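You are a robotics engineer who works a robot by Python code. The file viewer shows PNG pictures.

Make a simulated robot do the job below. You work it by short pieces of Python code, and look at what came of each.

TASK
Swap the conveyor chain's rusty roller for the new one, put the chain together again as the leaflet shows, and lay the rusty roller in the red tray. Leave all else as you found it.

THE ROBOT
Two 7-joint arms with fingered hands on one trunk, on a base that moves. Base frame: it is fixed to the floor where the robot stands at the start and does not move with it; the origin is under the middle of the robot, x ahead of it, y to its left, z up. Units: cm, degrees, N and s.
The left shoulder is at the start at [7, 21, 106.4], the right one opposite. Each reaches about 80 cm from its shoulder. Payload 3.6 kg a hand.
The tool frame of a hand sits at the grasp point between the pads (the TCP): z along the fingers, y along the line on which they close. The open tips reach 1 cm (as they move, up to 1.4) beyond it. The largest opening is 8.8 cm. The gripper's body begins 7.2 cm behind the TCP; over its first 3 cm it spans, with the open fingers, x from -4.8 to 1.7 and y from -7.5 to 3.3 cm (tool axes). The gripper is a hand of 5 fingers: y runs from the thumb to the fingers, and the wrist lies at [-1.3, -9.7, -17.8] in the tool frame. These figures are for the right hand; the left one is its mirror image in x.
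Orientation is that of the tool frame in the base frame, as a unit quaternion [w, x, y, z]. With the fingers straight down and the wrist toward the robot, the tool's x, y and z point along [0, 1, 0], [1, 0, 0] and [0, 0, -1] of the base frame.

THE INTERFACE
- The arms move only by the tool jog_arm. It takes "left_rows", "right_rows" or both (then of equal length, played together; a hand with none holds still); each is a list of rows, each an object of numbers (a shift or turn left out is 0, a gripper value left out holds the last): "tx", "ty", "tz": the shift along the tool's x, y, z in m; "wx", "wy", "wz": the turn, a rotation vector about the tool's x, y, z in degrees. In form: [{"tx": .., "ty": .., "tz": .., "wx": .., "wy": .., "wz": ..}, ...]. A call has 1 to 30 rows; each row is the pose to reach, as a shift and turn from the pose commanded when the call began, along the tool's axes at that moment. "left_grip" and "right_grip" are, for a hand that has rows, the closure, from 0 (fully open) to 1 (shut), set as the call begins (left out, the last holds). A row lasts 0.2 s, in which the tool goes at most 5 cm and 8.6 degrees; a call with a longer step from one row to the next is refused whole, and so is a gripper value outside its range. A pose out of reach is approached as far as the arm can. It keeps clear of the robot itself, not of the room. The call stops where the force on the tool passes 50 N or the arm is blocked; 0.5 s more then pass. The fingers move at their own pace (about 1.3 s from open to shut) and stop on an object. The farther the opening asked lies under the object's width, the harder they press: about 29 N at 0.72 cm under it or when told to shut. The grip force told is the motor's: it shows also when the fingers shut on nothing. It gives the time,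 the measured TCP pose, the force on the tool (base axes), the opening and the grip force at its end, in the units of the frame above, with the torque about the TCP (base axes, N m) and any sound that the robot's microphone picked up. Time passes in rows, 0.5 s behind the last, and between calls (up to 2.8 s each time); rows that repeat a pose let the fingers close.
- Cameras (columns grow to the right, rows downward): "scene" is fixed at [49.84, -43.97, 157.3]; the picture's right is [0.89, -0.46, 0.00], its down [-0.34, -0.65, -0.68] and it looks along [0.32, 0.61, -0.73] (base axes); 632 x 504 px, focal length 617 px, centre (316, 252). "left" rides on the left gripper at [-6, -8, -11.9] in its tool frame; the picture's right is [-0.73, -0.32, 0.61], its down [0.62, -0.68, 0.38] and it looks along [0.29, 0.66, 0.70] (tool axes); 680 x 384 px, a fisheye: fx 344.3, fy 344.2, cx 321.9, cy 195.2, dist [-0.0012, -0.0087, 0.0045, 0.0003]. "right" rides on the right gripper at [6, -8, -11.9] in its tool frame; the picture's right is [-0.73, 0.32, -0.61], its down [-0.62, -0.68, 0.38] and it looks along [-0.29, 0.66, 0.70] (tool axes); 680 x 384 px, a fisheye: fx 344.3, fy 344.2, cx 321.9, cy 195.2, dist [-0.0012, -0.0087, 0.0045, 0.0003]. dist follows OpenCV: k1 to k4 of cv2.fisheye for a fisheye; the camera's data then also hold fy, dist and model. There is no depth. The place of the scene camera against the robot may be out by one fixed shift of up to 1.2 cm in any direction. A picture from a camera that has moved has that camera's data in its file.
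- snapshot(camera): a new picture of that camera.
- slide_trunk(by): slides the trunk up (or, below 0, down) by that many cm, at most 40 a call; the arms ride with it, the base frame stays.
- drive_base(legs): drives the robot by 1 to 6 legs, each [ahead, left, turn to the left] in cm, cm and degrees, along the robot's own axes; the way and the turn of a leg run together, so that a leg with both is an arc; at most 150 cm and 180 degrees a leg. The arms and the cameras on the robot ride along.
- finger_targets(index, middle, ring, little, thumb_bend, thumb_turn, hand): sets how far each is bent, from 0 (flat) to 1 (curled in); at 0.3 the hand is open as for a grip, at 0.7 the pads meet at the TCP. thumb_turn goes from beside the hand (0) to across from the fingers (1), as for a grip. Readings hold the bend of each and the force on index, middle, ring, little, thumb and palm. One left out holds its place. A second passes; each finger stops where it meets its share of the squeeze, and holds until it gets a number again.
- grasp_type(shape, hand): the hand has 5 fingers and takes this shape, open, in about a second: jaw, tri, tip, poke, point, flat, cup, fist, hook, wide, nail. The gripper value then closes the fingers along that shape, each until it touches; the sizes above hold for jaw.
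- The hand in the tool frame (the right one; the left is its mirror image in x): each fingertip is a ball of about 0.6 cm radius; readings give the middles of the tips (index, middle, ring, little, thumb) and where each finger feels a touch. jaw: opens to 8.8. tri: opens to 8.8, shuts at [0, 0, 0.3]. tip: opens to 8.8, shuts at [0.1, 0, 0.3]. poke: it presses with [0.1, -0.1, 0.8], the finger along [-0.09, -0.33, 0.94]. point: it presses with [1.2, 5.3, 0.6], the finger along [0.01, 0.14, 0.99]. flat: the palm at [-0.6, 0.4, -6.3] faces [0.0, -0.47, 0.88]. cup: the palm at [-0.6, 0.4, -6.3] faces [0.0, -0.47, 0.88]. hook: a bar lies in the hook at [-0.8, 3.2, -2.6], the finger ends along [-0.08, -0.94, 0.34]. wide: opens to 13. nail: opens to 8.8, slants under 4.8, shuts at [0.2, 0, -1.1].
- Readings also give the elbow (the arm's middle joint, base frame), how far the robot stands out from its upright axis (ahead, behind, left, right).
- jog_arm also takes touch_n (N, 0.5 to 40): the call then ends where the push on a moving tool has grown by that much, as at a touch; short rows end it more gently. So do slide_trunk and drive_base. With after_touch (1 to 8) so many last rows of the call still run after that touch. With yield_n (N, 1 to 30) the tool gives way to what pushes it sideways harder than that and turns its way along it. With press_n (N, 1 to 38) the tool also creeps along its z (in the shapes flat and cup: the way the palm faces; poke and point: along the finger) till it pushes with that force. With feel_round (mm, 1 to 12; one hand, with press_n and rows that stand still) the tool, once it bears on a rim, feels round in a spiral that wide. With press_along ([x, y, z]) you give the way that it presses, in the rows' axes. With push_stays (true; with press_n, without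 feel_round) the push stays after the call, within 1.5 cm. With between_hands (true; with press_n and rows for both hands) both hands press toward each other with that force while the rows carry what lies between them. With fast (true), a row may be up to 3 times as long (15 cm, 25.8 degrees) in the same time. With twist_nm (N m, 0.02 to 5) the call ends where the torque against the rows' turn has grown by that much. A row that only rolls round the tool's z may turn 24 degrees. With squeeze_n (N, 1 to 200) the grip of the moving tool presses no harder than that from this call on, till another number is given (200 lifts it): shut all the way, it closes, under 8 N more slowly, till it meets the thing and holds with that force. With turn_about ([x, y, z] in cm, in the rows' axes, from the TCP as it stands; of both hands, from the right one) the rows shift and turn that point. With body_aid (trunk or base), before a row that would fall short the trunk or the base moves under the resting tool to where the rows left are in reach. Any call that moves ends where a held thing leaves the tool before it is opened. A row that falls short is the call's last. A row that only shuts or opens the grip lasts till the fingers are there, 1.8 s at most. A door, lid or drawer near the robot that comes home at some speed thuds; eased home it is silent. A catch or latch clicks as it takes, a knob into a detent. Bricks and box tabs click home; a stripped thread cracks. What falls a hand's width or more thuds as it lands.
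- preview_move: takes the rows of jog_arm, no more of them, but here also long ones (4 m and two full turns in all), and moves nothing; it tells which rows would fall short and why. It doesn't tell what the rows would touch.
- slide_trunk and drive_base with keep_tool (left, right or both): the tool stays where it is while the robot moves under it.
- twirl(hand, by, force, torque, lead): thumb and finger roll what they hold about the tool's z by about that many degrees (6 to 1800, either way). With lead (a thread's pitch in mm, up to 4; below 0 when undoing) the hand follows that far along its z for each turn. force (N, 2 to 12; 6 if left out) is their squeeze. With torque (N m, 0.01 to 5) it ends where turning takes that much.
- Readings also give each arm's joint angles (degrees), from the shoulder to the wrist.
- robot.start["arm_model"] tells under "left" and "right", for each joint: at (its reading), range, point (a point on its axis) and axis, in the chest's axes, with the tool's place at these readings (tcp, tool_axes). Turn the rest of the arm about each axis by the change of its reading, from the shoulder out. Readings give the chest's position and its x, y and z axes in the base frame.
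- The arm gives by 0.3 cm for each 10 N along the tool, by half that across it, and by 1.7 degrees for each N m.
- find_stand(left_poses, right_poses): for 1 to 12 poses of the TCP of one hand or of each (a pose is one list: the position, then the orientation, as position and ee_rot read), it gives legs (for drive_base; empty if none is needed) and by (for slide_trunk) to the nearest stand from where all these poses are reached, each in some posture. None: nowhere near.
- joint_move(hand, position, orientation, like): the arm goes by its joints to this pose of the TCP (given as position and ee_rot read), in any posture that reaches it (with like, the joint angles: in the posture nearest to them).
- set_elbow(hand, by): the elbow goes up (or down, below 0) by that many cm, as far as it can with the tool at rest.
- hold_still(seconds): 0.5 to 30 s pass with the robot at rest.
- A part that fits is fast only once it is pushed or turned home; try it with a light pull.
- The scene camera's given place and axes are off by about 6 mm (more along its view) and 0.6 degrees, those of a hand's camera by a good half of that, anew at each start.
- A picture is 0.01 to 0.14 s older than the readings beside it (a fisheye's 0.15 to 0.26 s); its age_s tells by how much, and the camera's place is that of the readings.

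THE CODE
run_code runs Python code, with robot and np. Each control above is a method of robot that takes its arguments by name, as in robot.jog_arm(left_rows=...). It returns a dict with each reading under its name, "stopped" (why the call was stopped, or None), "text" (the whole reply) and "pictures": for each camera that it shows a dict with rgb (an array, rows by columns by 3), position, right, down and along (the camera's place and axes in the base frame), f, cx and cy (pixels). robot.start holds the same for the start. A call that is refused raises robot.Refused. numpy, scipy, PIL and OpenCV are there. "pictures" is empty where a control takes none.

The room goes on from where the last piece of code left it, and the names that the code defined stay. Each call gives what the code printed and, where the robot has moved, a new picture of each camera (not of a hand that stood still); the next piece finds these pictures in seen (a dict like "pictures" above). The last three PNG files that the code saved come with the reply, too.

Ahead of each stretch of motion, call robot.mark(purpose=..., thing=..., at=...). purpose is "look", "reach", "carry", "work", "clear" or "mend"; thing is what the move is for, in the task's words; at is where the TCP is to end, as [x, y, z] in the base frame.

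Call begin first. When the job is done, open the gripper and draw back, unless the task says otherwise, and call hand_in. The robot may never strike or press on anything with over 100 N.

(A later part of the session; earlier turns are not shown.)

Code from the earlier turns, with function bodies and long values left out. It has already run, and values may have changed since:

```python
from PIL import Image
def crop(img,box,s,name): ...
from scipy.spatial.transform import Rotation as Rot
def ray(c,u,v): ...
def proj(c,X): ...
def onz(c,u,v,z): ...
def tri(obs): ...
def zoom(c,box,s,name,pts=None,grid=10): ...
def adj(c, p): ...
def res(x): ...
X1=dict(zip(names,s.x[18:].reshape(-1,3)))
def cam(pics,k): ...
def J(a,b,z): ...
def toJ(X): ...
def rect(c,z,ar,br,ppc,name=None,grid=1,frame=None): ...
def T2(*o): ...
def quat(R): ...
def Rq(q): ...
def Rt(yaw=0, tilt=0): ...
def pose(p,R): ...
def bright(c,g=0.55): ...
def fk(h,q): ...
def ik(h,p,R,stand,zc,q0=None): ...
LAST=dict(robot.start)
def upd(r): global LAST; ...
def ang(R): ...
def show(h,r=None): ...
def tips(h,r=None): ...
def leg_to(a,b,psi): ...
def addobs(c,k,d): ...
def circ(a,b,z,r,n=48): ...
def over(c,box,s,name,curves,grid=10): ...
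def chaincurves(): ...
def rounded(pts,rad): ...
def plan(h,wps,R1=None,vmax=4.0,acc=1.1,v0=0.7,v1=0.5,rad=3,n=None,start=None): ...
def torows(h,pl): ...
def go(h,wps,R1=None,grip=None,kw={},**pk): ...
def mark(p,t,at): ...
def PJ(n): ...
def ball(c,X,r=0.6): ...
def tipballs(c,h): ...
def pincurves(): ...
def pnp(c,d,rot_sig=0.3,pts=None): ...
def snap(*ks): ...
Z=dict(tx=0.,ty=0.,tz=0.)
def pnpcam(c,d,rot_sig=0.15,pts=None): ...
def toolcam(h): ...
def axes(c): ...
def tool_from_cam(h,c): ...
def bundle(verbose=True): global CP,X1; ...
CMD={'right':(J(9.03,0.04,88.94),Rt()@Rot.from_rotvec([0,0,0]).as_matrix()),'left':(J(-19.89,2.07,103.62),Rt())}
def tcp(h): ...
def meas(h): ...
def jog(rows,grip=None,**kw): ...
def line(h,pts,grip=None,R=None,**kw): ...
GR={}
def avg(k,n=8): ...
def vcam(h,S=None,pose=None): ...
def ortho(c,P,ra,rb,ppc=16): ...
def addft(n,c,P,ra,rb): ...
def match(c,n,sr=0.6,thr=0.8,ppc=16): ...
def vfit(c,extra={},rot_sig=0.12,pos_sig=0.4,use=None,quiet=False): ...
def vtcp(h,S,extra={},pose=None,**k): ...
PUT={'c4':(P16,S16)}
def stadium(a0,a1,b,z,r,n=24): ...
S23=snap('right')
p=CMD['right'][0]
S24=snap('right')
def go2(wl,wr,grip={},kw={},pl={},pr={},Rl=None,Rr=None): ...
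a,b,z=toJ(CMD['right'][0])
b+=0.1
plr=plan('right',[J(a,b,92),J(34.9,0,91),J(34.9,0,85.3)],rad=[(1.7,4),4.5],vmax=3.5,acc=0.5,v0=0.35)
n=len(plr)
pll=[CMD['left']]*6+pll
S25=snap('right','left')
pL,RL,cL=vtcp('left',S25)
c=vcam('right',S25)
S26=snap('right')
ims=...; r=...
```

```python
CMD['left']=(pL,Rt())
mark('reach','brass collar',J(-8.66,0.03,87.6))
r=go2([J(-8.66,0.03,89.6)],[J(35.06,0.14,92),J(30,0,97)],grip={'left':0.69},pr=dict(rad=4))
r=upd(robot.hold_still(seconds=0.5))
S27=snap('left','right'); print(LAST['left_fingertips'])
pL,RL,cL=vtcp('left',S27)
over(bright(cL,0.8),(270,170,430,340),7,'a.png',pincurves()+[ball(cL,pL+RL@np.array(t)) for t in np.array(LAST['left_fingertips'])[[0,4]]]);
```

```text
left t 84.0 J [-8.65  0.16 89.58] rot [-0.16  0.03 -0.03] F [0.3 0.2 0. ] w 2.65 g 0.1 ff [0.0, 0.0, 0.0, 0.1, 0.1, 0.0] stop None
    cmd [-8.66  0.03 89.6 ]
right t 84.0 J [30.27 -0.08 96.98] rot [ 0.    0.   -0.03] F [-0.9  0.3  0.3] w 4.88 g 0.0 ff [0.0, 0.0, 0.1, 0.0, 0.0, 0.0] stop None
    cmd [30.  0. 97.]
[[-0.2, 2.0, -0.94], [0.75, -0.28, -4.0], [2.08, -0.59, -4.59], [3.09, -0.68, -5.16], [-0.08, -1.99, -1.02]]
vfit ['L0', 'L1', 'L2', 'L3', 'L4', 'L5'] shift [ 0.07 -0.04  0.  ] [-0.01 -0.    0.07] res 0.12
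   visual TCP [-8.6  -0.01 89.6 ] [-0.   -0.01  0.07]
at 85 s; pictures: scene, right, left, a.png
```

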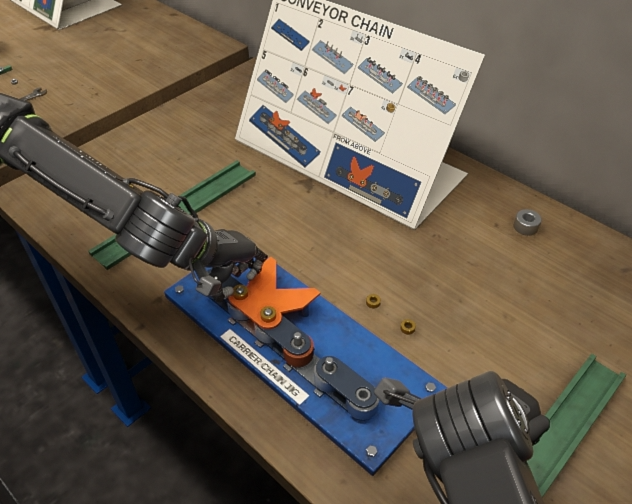

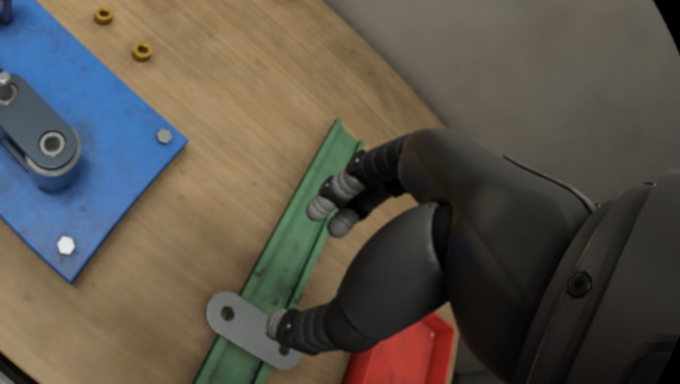

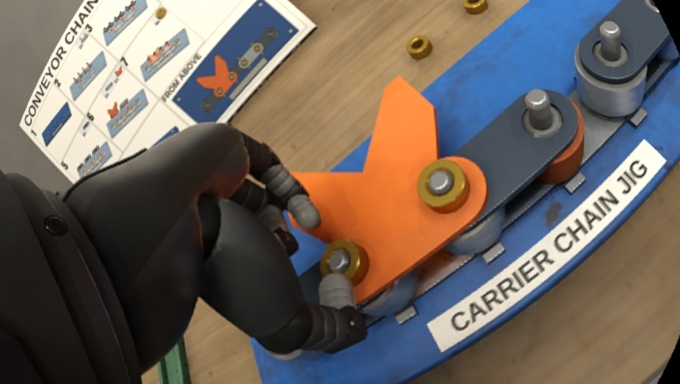

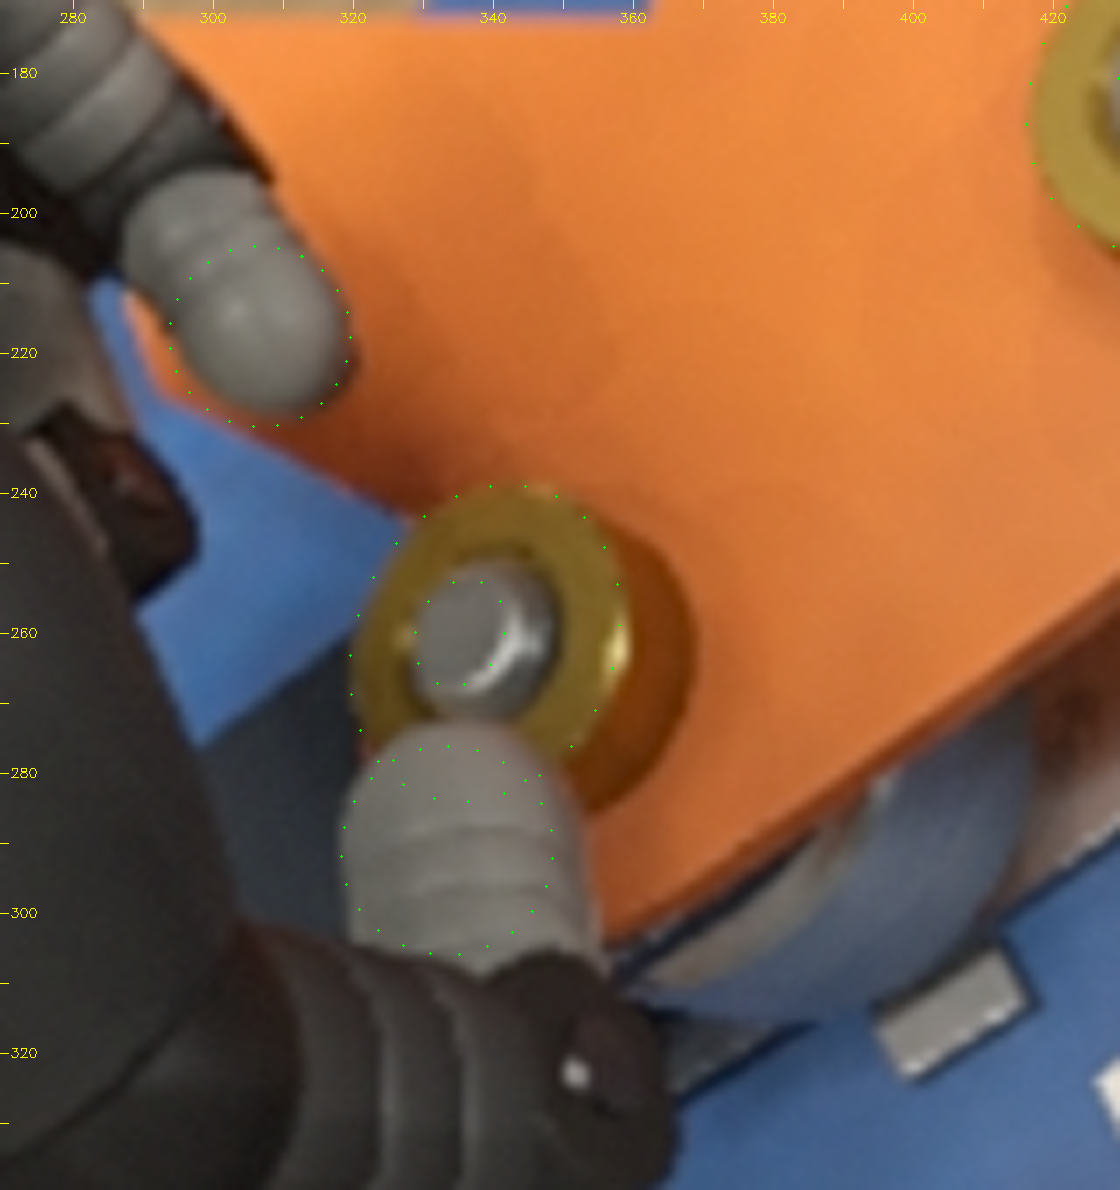

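```python
CMD['left']=(pL,Rt())
a,b=-8.68,-0.08
r=line('left',[J(a,b,z) for z in (89.0,88.5,88.1,87.85,87.7,87.55,87.4)],touch_n=2.5)
r=jog({'left':[Z]*4},{'left':1.0},squeeze_n=16)
print(LAST['left_fingertips'])
S28=snap('left'); vtcp('left',S28)
p=CMD['left'][0]
mark('work','brass collar',p+[0,0,0.9])
r=line('left',[p+[0,0,d] for d in (0.25,0.5,0.7,0.9,0.9)])
print(LAST['left_fingertips'])
S29=snap('left'); vtcp('left',S29)
ims=[zoom(bright(S['left'],0.7),(270,190,380,320),6,'tmp.jpg') for S in (S28,S29)]
Image.fromarray(np.hstack(ims)).save('b.png')
```

```text
left t 86.2 J [-8.73  0.23 87.53] rot [0.   0.   0.06] F [0.8 0.7 2.4] w 2.74 g 0.0 ff [1.9, 0.0, 0.0, 0.0, 0.1, 0.0] stop None
    cmd [-8.68 -0.08 87.4 ]
    ['left_touch: [[-0.49, 1.64, -0.45], -, -, -, -]']
left t 88.3 J [-8.69  0.08 87.54] rot [-0.16  0.03 -0.19] F [2.6 1.7 1.6] w 1.25 g 15.9 ff [16.8, 0.1, 0.0, 0.0, 11.6, 0.0] stop None
    cmd [-8.68 -0.08 87.4 ]
    ['left_touch: [[-0.18, 0.97, -0.99], -, -, -, [-0.24, -1.17, -1.16]]', 'heard: pop']
[[-0.27, 1.11, -1.08], [0.85, -0.35, -4.87], [2.18, -0.48, -5.4], [2.94, -0.73, -5.79], [-0.21, -1.33, -1.12]]
vfit ['L0', 'L1', 'L2', 'L3', 'L4', 'L5'] shift [-0.    0.06  0.12] [-0.   -0.    0.02] res 0.06
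   visual TCP [-8.68 -0.02 87.52] [ 0.   -0.    0.02]
left t 89.9 J [-8.66  0.06 88.26] rot [-0.09 -0.07 -0.03] F [ 1.4  0.3 -0.4] w 1.17 g 7.4 ff [8.6, 0.0, 0.1, 0.0, 6.3, 0.0] stop None
    cmd [-8.68 -0.08 88.3 ]
    ['left_touch: [[-0.25, 0.88, -1.01], -, -, -, [-0.09, -1.22, -1.25]]']
[[-0.27, 1.11, -1.08], [0.76, -0.3, -4.85], [2.13, -0.37, -5.44], [2.95, -0.51, -5.91], [-0.13, -1.41, -1.26]]
vfit ['L0', 'L1', 'L2', 'L3', 'L4', 'L5'] shift [-0.    0.09 -0.07] [-0.01 -0.01  0.07] res 0.1
   visual TCP [-8.69  0.   88.23] [ 0.   -0.01  0.07]
at 90 s; pictures: scene, left, b.png
```

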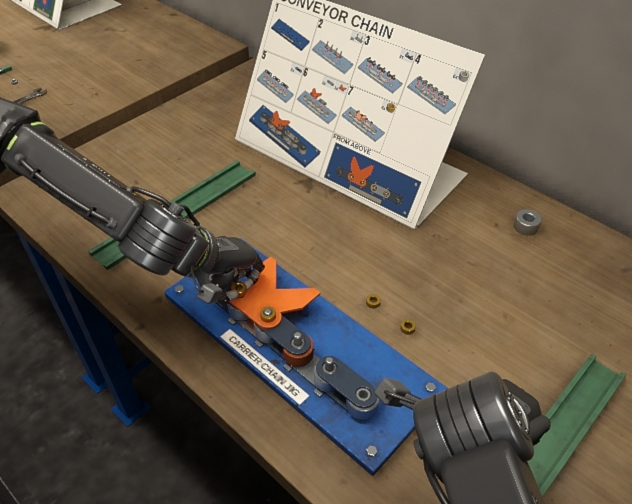

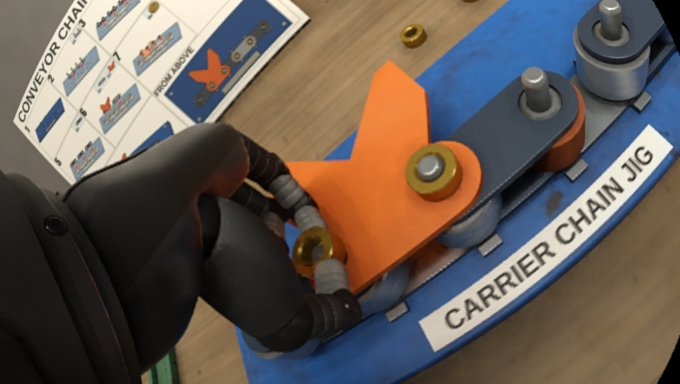

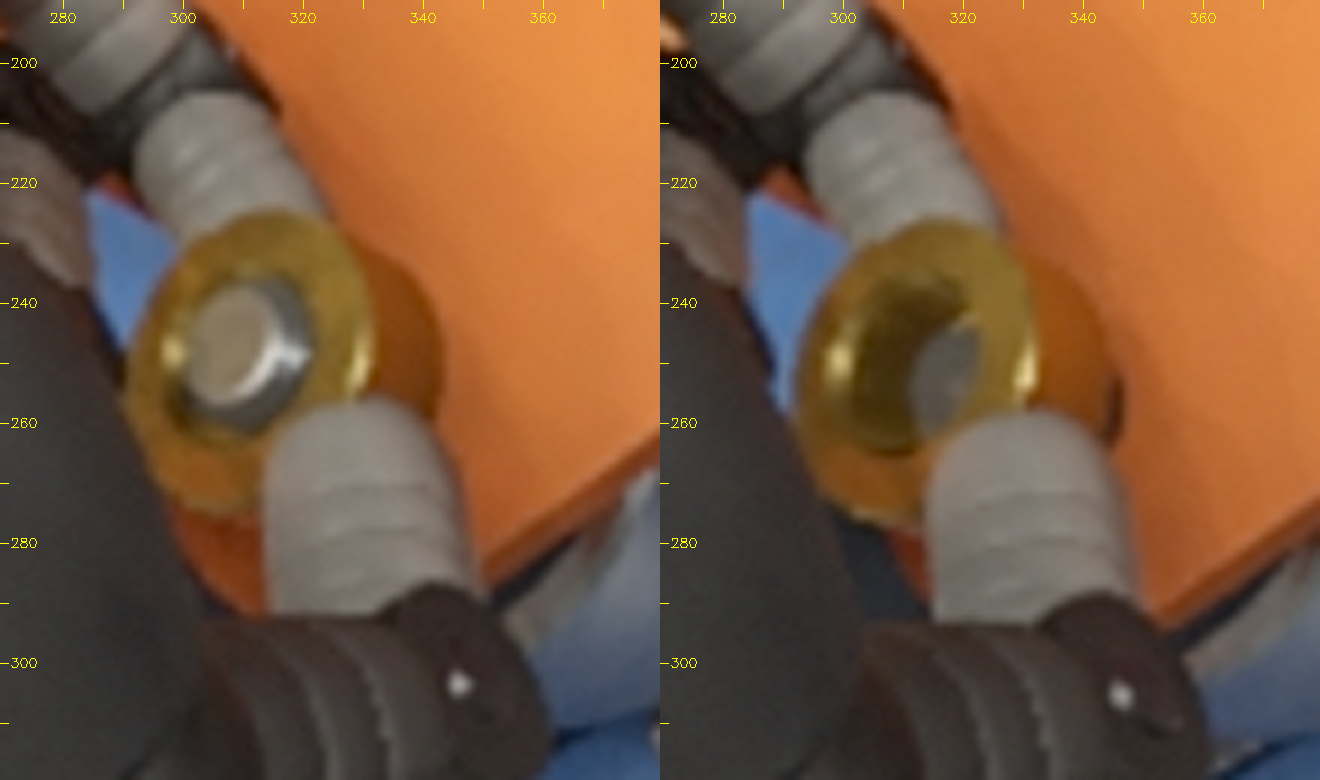

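```python
def setdown_collar(h,ta,tb,da=0,db=0):
    mark('carry','brass collar',J(ta,tb,81.6))
    a,b,z=toJ(CMD[h][0]); a+=da;b+=db
    r=go(h,[J(a,b,91.6),J(ta,tb,91),J(ta,tb,83.0)],rad=[(1.8,3),4],vmax=2.8,acc=0.5,v0=0.4,grip=1.0,kw=dict(squeeze_n=6))
    if not r['stopped']:
        r=line(h,[J(ta,tb,z) for z in (82.5,82.1,81.85,81.65,81.45,81.25,81.05)],touch_n=2.5)
    print(LAST[h+'_fingertips'])
    return r
r=setdown_collar('left',-12,18,da=0.06,db=0.03)
S30=snap('left')
zoom(bright(S30['left'],0.7),(270,190,380,320),6,'a.png');
```

```text
left t 93.2 J [-11.93  18.13  82.85] rot [-0.09 -0.07 -0.03] F [ 0.   0.1 -0.2] w 1.23 g 2.7 ff [2.7, 0.0, 0.0, 0.1, 2.3, 0.0] stop None
    cmd [-12.  18.  83.]
    ['left_touch: [[-0.1, 0.89, -0.98], -, -, -, [-0.09, -1.22, -1.09]]']
left t 95.0 J [-11.92  18.27  81.45] rot [-0.09 -0.07 -0.03] F [-0.6  0.8  0.2] w 1.31 g 3.8 ff [2.8, 0.1, 0.0, 0.0, 3.0, 0.0] stop stopped in row 6 (left hand): the force on the tool changed by as much as was asked; the commanded pose now lies on the row's line, as far along as the tool got
    cmd [-11.92  18.27  81.45]
    ['left_touch: [[-0.12, 0.7, -1.06], -, -, -, [0.05, -1.16, -1.0]]', "stopped in row 6 (left hand): the force on the tool changed by as much as was asked; the commanded pose now lies on the row's line, as far along as the tool got"]
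[[-0.27, 1.11, -1.08], [0.84, -0.31, -4.66], [2.07, -0.52, -5.23], [3.06, -0.64, -5.6], [-0.14, -1.61, -1.11]]
at 95 s; pictures: scene, left, a.png
```

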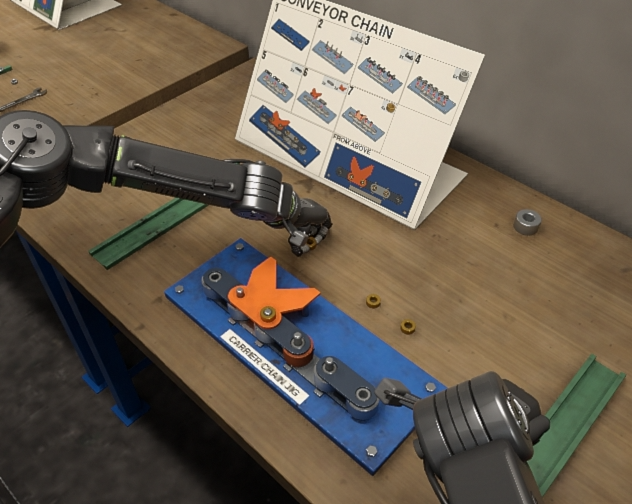

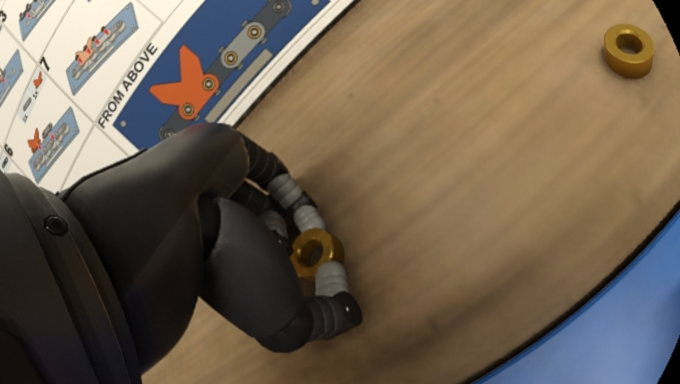

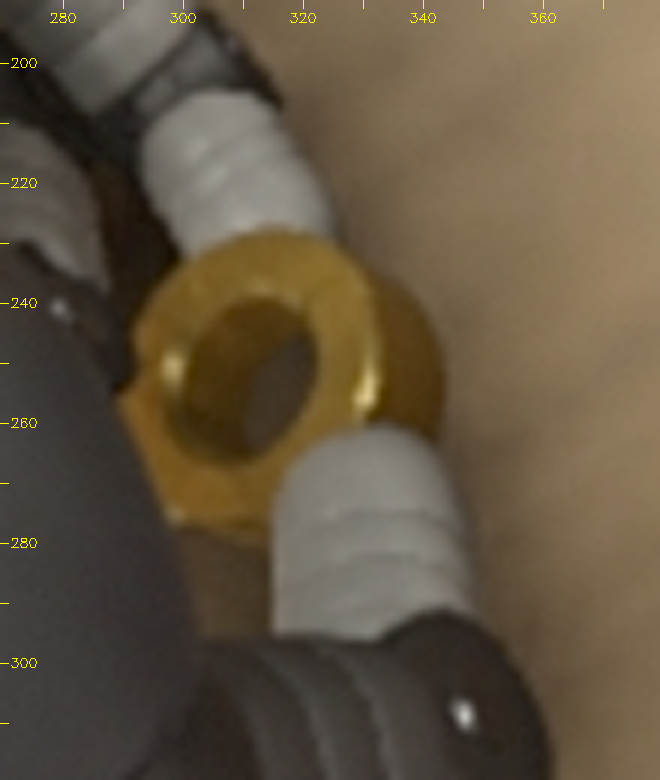

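```python
mark('clear','brass collar',J(-11.92,18.27,85))
r=jog({'left':[Z]},{'left':0.68})
PUT['c1']=(CMD['left'],snap('left'))
a,b=-2.85,-0.09
mark('reach','brass collar',J(a,b,87.55))
r=go('left',[J(-11.92,18.27,90.5),J(a,b,93),J(a,b,89.6)],rad=[5,3])
r=upd(robot.hold_still(seconds=0.5))
S31=snap('left'); pL,RL,cL=vtcp('left',S31)
ims=[zoom(bright(PUT['c1'][1]['left'],0.7),(270,190,380,320),6,'tmp.jpg'), over(bright(cL,0.7),(280,190,390,320),6,None,pincurves())]
Image.fromarray(np.hstack(ims)).save('b.png')
```

```text
left t 96.7 J [-11.93  18.28  81.5 ] rot [-0.09 -0.07 -0.03] F [-0.1  0.   1.9] w 3.04 g 0.0 ff [1.3, 0.0, 0.1, 0.0, 0.0, 0.1] stop None
    cmd [-11.92  18.27  81.45]
    ['left_touch: [[-0.41, 1.85, -0.44], -, -, -, -]']
left t 99.4 J [-3.   -0.38 89.65] rot [-0.09 -0.07 -0.03] F [-0.5 -0.7 -0.1] w 2.88 g 0.1 ff [0.0, 0.1, 0.0, 0.0, 0.0, 0.0] stop None
    cmd [-2.85 -0.09 89.6 ]
vfit ['L1', 'L2', 'L3', 'L4', 'L5'] shift [-0.19 -0.31  0.06] [-0.01  0.    0.07] res 0.09
   visual TCP [-3.05 -0.41 89.66] [-0.01 -0.01  0.07]
at 100 s; pictures: scene, left, b.png
```

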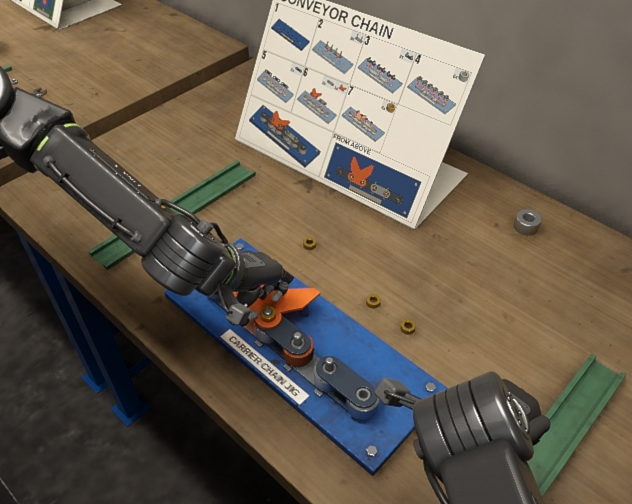

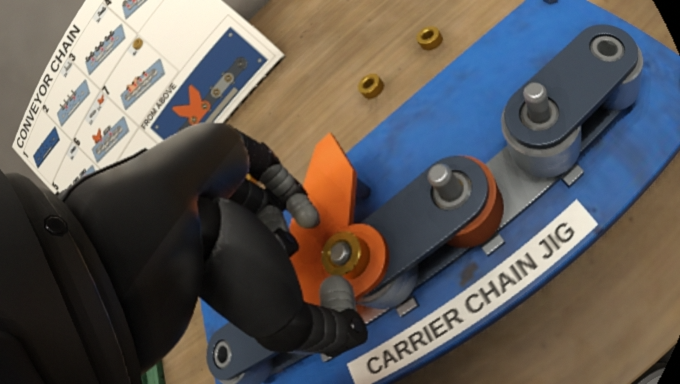

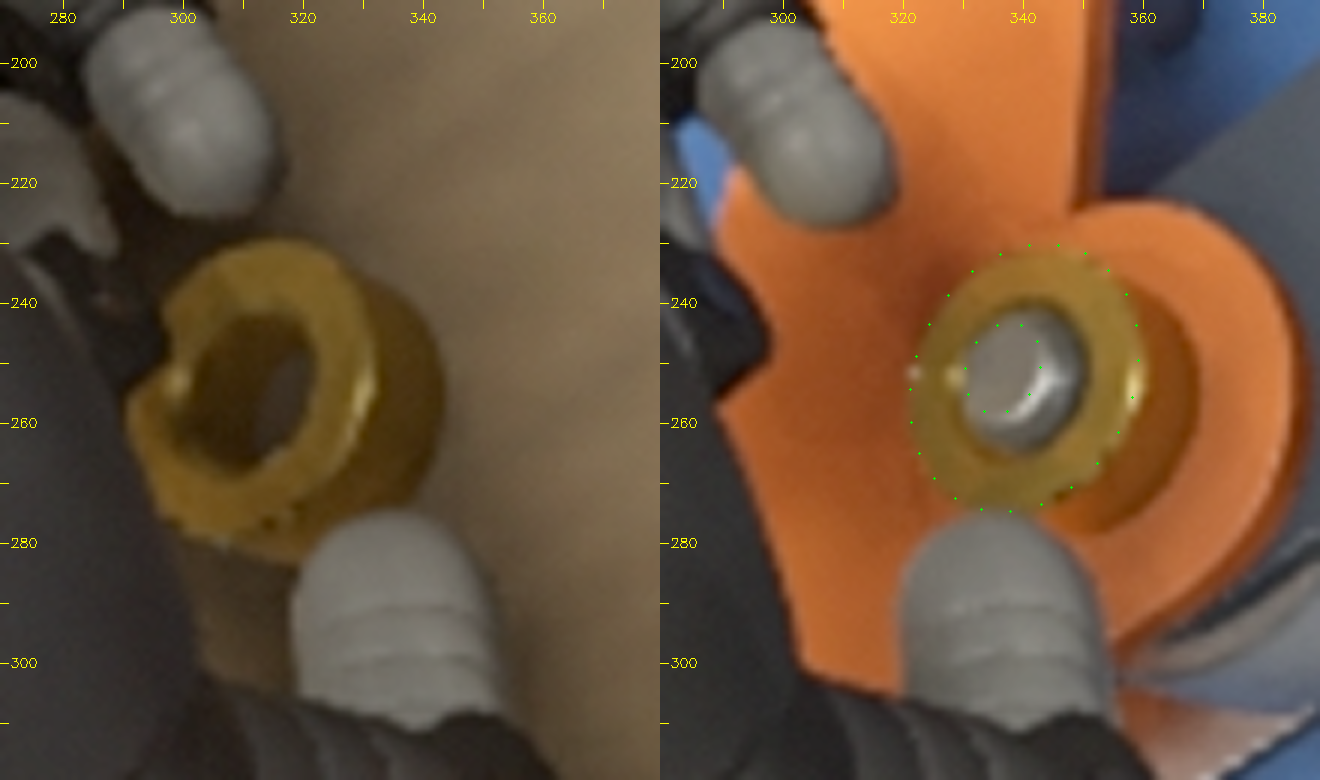

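```python
def jog(rows,grip=None,**kw):
    a={h+'_rows':r for h,r in rows.items()}
    for h,g in (grip or {}).items():
        if g is not None: a[h+'_grip']=float(g)
    r=upd(robot.jog_arm(**a,**kw))
    for h,rw in rows.items():
        p0,R0=CMD[h]; l=rw[-1]
        PP=np.array([p0]+[p0+R0@np.array([l_.get(k,0) for k in('tx','ty','tz')])*100 for l_ in rw]); p=PP[-1]
        R=R0@Rot.from_rotvec([l.get(k,0) for k in('wx','wy','wz')],degrees=True).as_matrix()
        pm,Rm=meas(h); Rk=R if np.degrees(Rot.from_matrix(R.T@Rm).magnitude())<1.5 else Rm
        if r['stopped'] and "row's line" in r['stopped']:
            Q=np.concatenate([np.linspace(PP[i],PP[i+1],40) for i in range(len(PP)-1)]); CMD[h]=(Q[np.linalg.norm(Q-pm,axis=1).argmin()],Rk)
        elif r['stopped'] or 'press_n' in kw or 'yield_n' in kw or np.linalg.norm(pm-p)>0.8: CMD[h]=(pm,Rk)
        else: CMD[h]=(p,R)
        show(h); print('    cmd',toJ(CMD[h][0]).round(2))
    extra=[l for l in r['text'].split('\n') if 'touch' in l or not any(l.startswith(x) for x in ('time','left_','right_','trunk travel','robot x','stands out','chest ','left joints','right joints','stopped in'))]
    if extra: print('   ',extra)
    return r
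CMD['left']=(pL,Rt())
a,b=-3.03,-0.03
r=line('left',[J(a,b,z) for z in (89.1,88.5,88.1,87.85,87.7,87.55,87.45)],touch_n=2.5)
r=jog({'left':[Z]*4},{'left':1.0},squeeze_n=16)
print(LAST['left_fingertips'])
S32=snap('left'); vtcp('left',S32)
p=CMD['left'][0]
mark('work','brass collar',p+[0,0,0.9])
r=line('left',[p+[0,0,d] for d in (0.25,0.5,0.7,0.9,0.9)])
print(LAST['left_fingertips'])
S33=snap('left'); vtcp('left',S33)
ims=[zoom(bright(S['left'],0.7),(270,190,380,320),6,'tmp.jpg') for S in (S32,S33)]
Image.fromarray(np.hstack(ims)).save('b.png')
```

```text
left t 101.7 J [-2.94  0.28 87.63] rot [-0.09 -0.07 -0.03] F [-0.2 -1.  -0.1] w 2.9 g 0.1 ff [0.9, 0.1, 0.1, 0.0, 0.1, 0.0] stop None
    cmd [-3.03 -0.03 87.45]
    ['left_touch: [[-0.39, 1.8, -0.35], -, -, -, -]']
left t 103.4 J [-2.92  0.27 87.61] rot [-0.16  0.03 -0.03] F [0.6 0.1 1.1] w 1.66 g 15.9 ff [14.5, 0.0, 0.1, 0.1, 14.8, 0.1] stop None
    cmd [-3.03 -0.03 87.45]
    ['left_touch: [[-0.02, 0.99, -0.75], -, -, -, [-0.04, -1.18, -0.92]]']
[[-0.25, 1.34, -1.06], [0.64, -0.32, -4.66], [2.12, -0.63, -5.18], [3.01, -0.58, -5.76], [-0.18, -1.55, -1.04]]
vfit ['L2', 'L3', 'L4', 'L5'] shift [0.05 0.12 0.21] [-0.01 -0.01  0.03] res 0.08
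   visual TCP [-2.98  0.09 87.66] [ 0.   -0.01  0.03]
left t 104.8 J [-2.98  0.25 88.31] rot [-0.16  0.03 -0.03] F [0.  0.7 0.4] w 1.46 g 16.0 ff [13.0, 0.0, 0.0, 0.0, 12.8, 0.0] stop None
    cmd [-3.03 -0.03 88.35]
    ['left_touch: [[-0.09, 1.0, -0.85], -, -, -, [-0.02, -1.19, -0.96]]', 'heard: pop']
[[-0.25, 1.34, -1.06], [0.75, -0.18, -4.92], [2.18, -0.45, -5.53], [3.15, -0.38, -5.97], [-0.08, -1.57, -1.16]]
vfit ['L2', 'L3', 'L4', 'L5'] shift [0.04 0.06 0.08] [-0.01 -0.01  0.06] res 0.11
   visual TCP [-3.    0.02 88.42] [ 0.   -0.02  0.06]
at 105 s; pictures: scene, left, b.png
```

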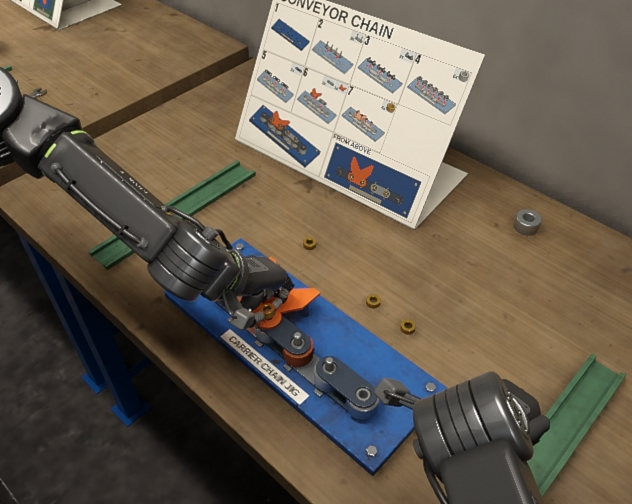

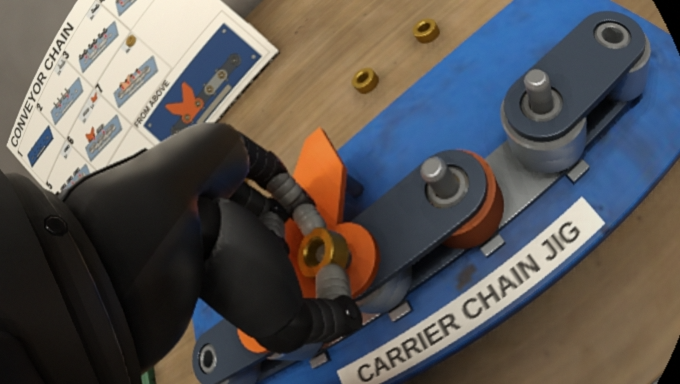

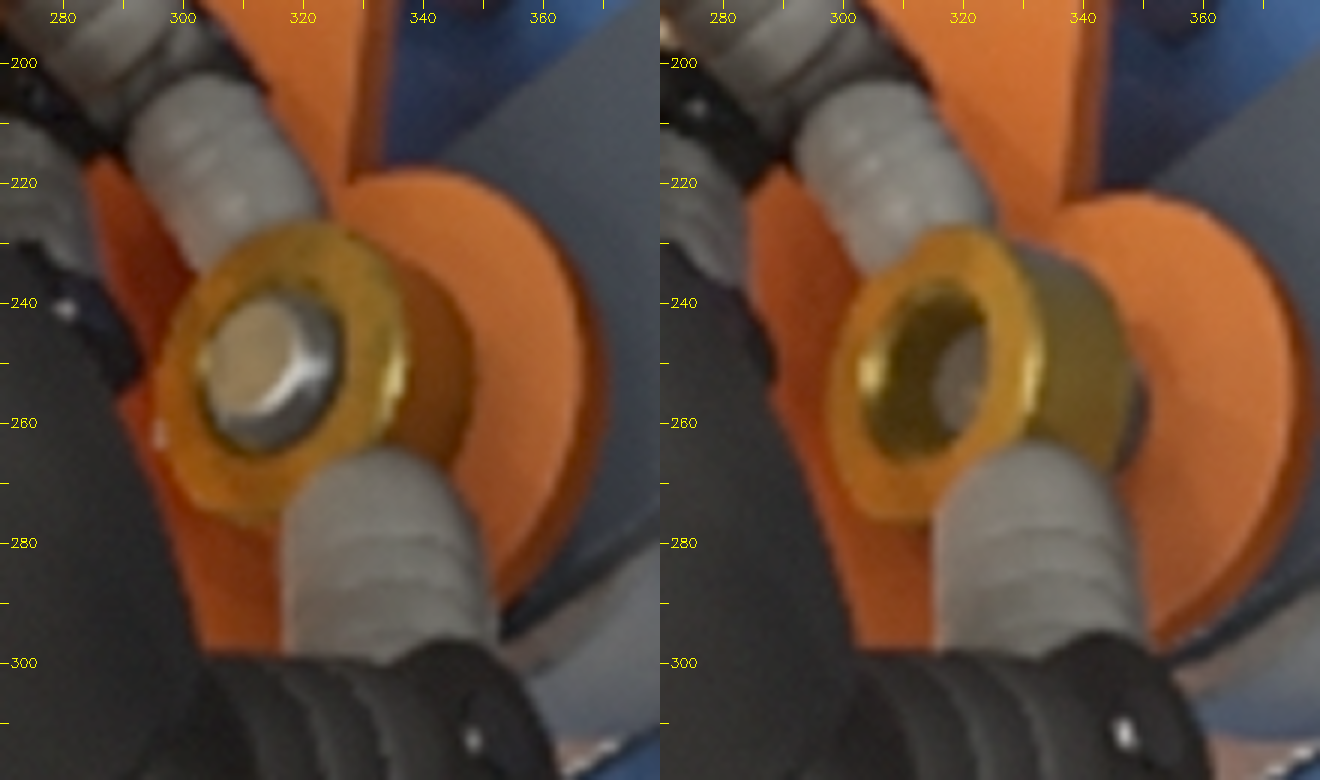

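```python
r=setdown_collar('left',-5,18)
S34=snap('left')
zoom(bright(S34['left'],0.7),(270,190,380,320),6,'a.png');
```

```text
left t 108.1 J [-4.97 17.96 83.04] rot [-0.16  0.03 -0.03] F [-1.   0.1  0.1] w 1.57 g 6.5 ff [5.9, 0.0, 0.0, 0.1, 5.7, 0.0] stop None
    cmd [-5. 18. 83.]
    ['left_touch: [[-0.15, 1.05, -0.79], -, -, -, [0.01, -1.27, -0.86]]']
left t 110.2 J [-4.87 18.12 81.56] rot [-0.16  0.03 -0.03] F [-0.5 -0.7  0.6] w 1.63 g 6.3 ff [6.3, 0.0, 0.0, 0.0, 6.6, 0.1] stop stopped in row 7 (left hand): the force on the tool changed by as much as was asked; the commanded pose now lies on the row's line, as far along as the tool got
    cmd [-5.   18.   81.56]
    ['left_touch: [[-0.01, 0.79, -0.97], -, -, -, [-0.08, -1.22, -1.05]]']
[[-0.18, 1.32, -1.07], [0.75, -0.18, -4.92], [2.1, -0.4, -5.38], [3.11, -0.5, -5.95], [-0.1, -1.56, -1.13]]
at 110 s; pictures: scene, left, a.png
```

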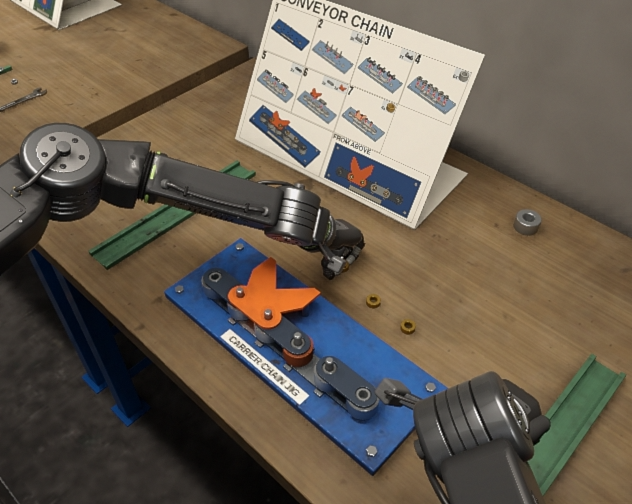

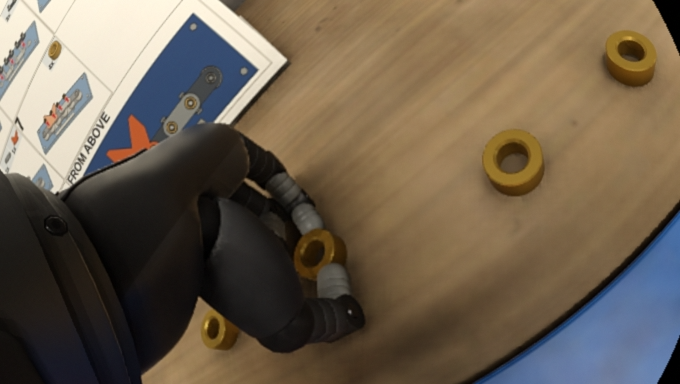

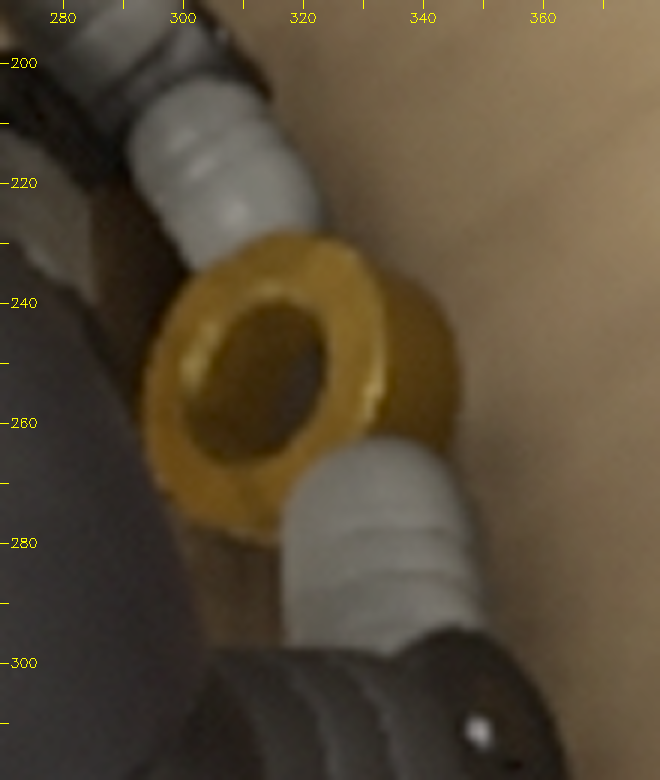

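```python
mark('clear','brass collar',J(-5,18,85))
r=jog({'left':[Z]},{'left':0.68})
PUT['c2']=(CMD['left'],snap('left'))
mark('reach','orange carrier plate',J(-5.65,1.6,88.1))
r=go('left',[J(-5,18,90.5),J(-5.65,1.6,93.5),J(-5.65,1.6,91.5)],rad=[5,3])
r=upd(robot.grasp_type(shape='tri',hand='left'))
r=upd(robot.hold_still(seconds=0.5))
S35=snap('left'); pL,RL,cL=vtcp('left',S35); print(LAST['left_fingertips'])
over(bright(cL,0.8),(240,120,480,384),5,'a.png',[[X1['notch']],stadium(-8.51,-2.73,-0.045,88.1,1.75),stadium(-8.51,-2.73,-0.045,87.65,1.75)]+[ball(cL,pL+RL@np.array(t)) for t in np.array(LAST['left_fingertips'])[[0,1,4]]])
zoom(bright(PUT['c2'][1]['left'],0.7),(270,190,380,320),5,'b.png');
```

```text
left t 111.4 J [-4.95 18.27 81.47] rot [-0.16  0.03 -0.03] F [-0.3  0.3  1.6] w 2.95 g 0.1 ff [0.6, 0.0, 0.0, 0.0, 0.0, 0.0] stop None
    cmd [-5.   18.   81.56]
    ['left_touch: [[-0.44, 1.72, -0.49], -, -, -, -]']
left t 113.7 J [-5.68  1.8  91.41] rot [-0.07  0.09 -0.03] F [-0.2 -0.3 -0.1] w 2.88 g 0.0 ff [0.0, 0.0, 0.1, 0.0, 0.1, 0.1] stop None
    cmd [-5.65  1.6  91.5 ]
vfit ['L2', 'L3', 'L4', 'L5'] shift [-0.02  0.02 -0.02] [-0. -0.  0.] res 0.06
   visual TCP [-5.67  1.62 91.48] [ 0. -0.  0.]
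[[-0.73, 4.88, 0.22], [0.7, 5.04, 0.28], [2.07, -0.58, -4.59], [3.09, -0.7, -5.14], [-0.05, -5.01, 0.09]]
at 115 s; pictures: scene, left, a.png, b.png
```

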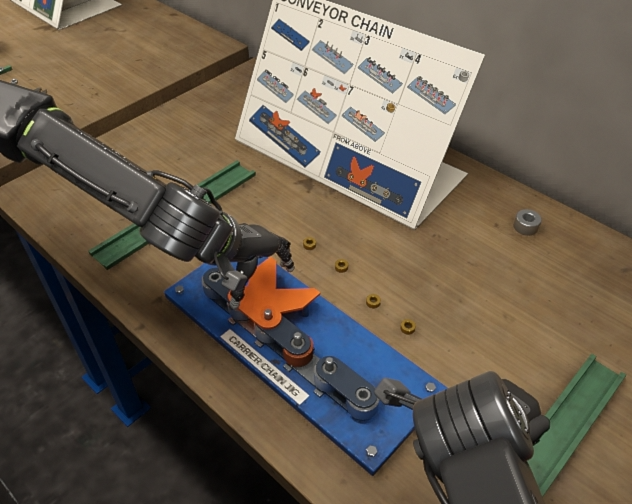

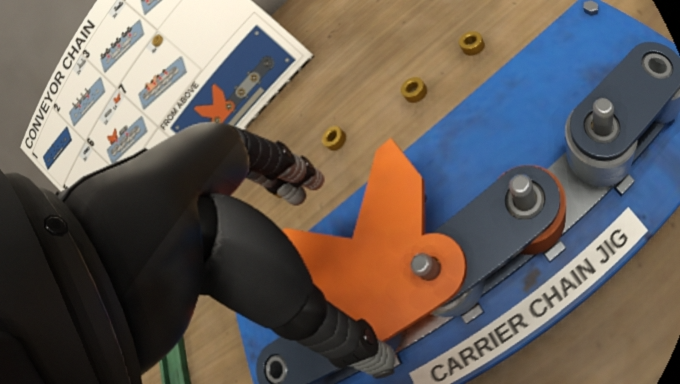

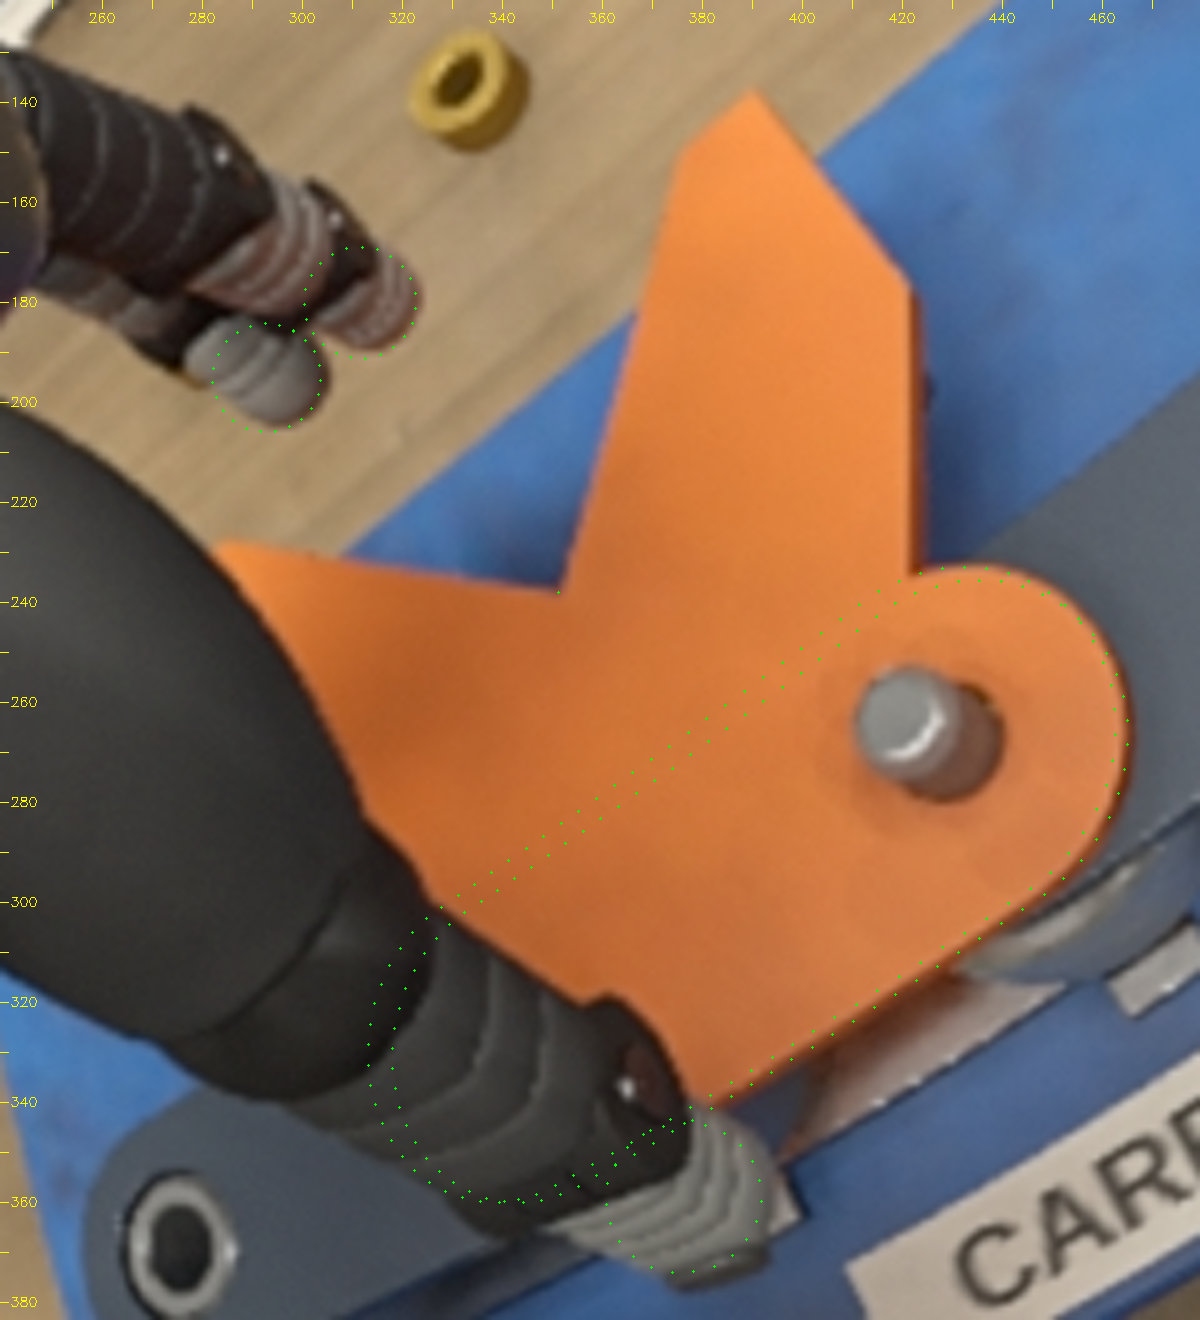

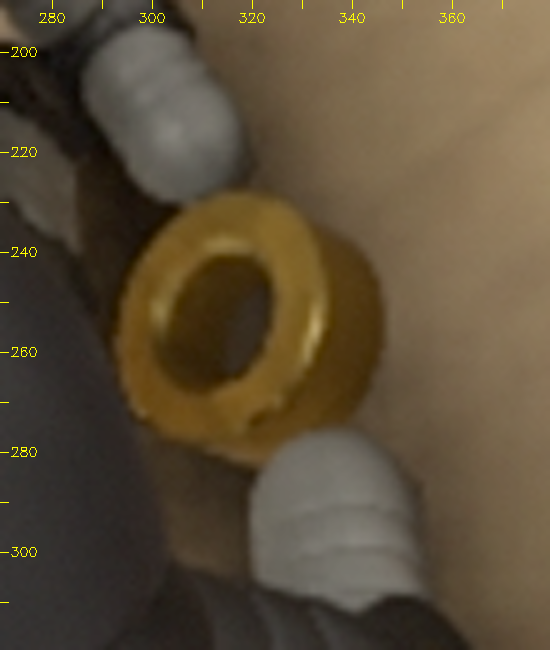

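```python
CMD['left']=(pL,Rt())
r=go('left',[J(-5.68,1.6,88.05)],grip=0.1,vmax=1.0,v0=0.5,v1=0.2,acc=0.3)
r=jog({'left':[Z]*2},{'left':1.0},squeeze_n=12)
print(LAST['left_fingertips'])
S36=snap('left'); GR['orange']=vtcp('left',S36)
p=CMD['left'][0]
mark('carry','orange carrier plate',p+[0,0,0.6])
r=line('left',[p+[0,0,d] for d in (0.2,0.4,0.6,0.6)])
print(LAST['left_fingertips'])
S37=snap('left'); vtcp('left',S37)
ims=[zoom(bright(S['left'],0.8),(250,100,470,370),3.2,'tmp.jpg') for S in (S36,S37)]
Image.fromarray(np.hstack(ims)).save('b.png')
```

```text
left t 116.5 J [-5.5   1.78 88.02] rot [-0.16  0.03 -0.03] F [0.6 0.4 0.2] w 8.06 g 0.0 ff [0.1, 0.0, 0.1, 0.1, 0.0, 0.0] stop None
    cmd [-5.68  1.6  88.05]
left t 118.0 J [-5.49  1.72 88.02] rot [-0.16  0.03 -0.03] F [-0.4 -0.7 -0.9] w 6.74 g 12.3 ff [4.1, 4.3, 0.0, 0.0, 9.5, 0.0] stop None
    cmd [-5.68  1.6  88.05]
    ['left_touch: [[-0.87, 3.45, 0.3], [0.91, 3.24, 0.24], -, -, [-0.01, -3.6, 0.16]]']
[[-0.52, 3.88, 0.37], [0.72, 3.55, 0.3], [2.18, -0.59, -4.88], [2.98, -0.76, -5.39], [-0.02, -4.06, 0.29]]
vfit ['L2', 'L3', 'L4', 'L5'] shift [0.13 0.14 0.06] [-0.01 -0.01  0.01] res 0.07
   visual TCP [-5.55  1.74 88.11] [ 0.   -0.01  0.01]
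left t 119.1 J [-5.69  1.85 88.4 ] rot [-0.32  0.05 -0.03] F [-0.2  0.4 -2.8] w 6.57 g 12.2 ff [5.3, 5.7, 0.0, 0.0, 10.4, 0.0] stop None
    cmd [-5.68  1.6  88.65]
    ['left_touch: [[-0.89, 3.62, 0.17], [0.9, 3.2, 0.32], -, -, [0.04, -3.52, 0.26]]']
[[-0.52, 3.88, 0.37], [0.72, 3.55, 0.3], [2.11, -0.51, -5.51], [2.98, -0.57, -5.88], [-0.02, -3.91, 0.31]]
vfit ['L2', 'L3', 'L4', 'L5'] shift [ 0.09  0.07 -0.2 ] [-0.01 -0.    0.02] res 0.08
   visual TCP [-5.59  1.67 88.45] [ 0.   -0.01  0.02]
at 119 s; pictures: scene, left, b.png
```

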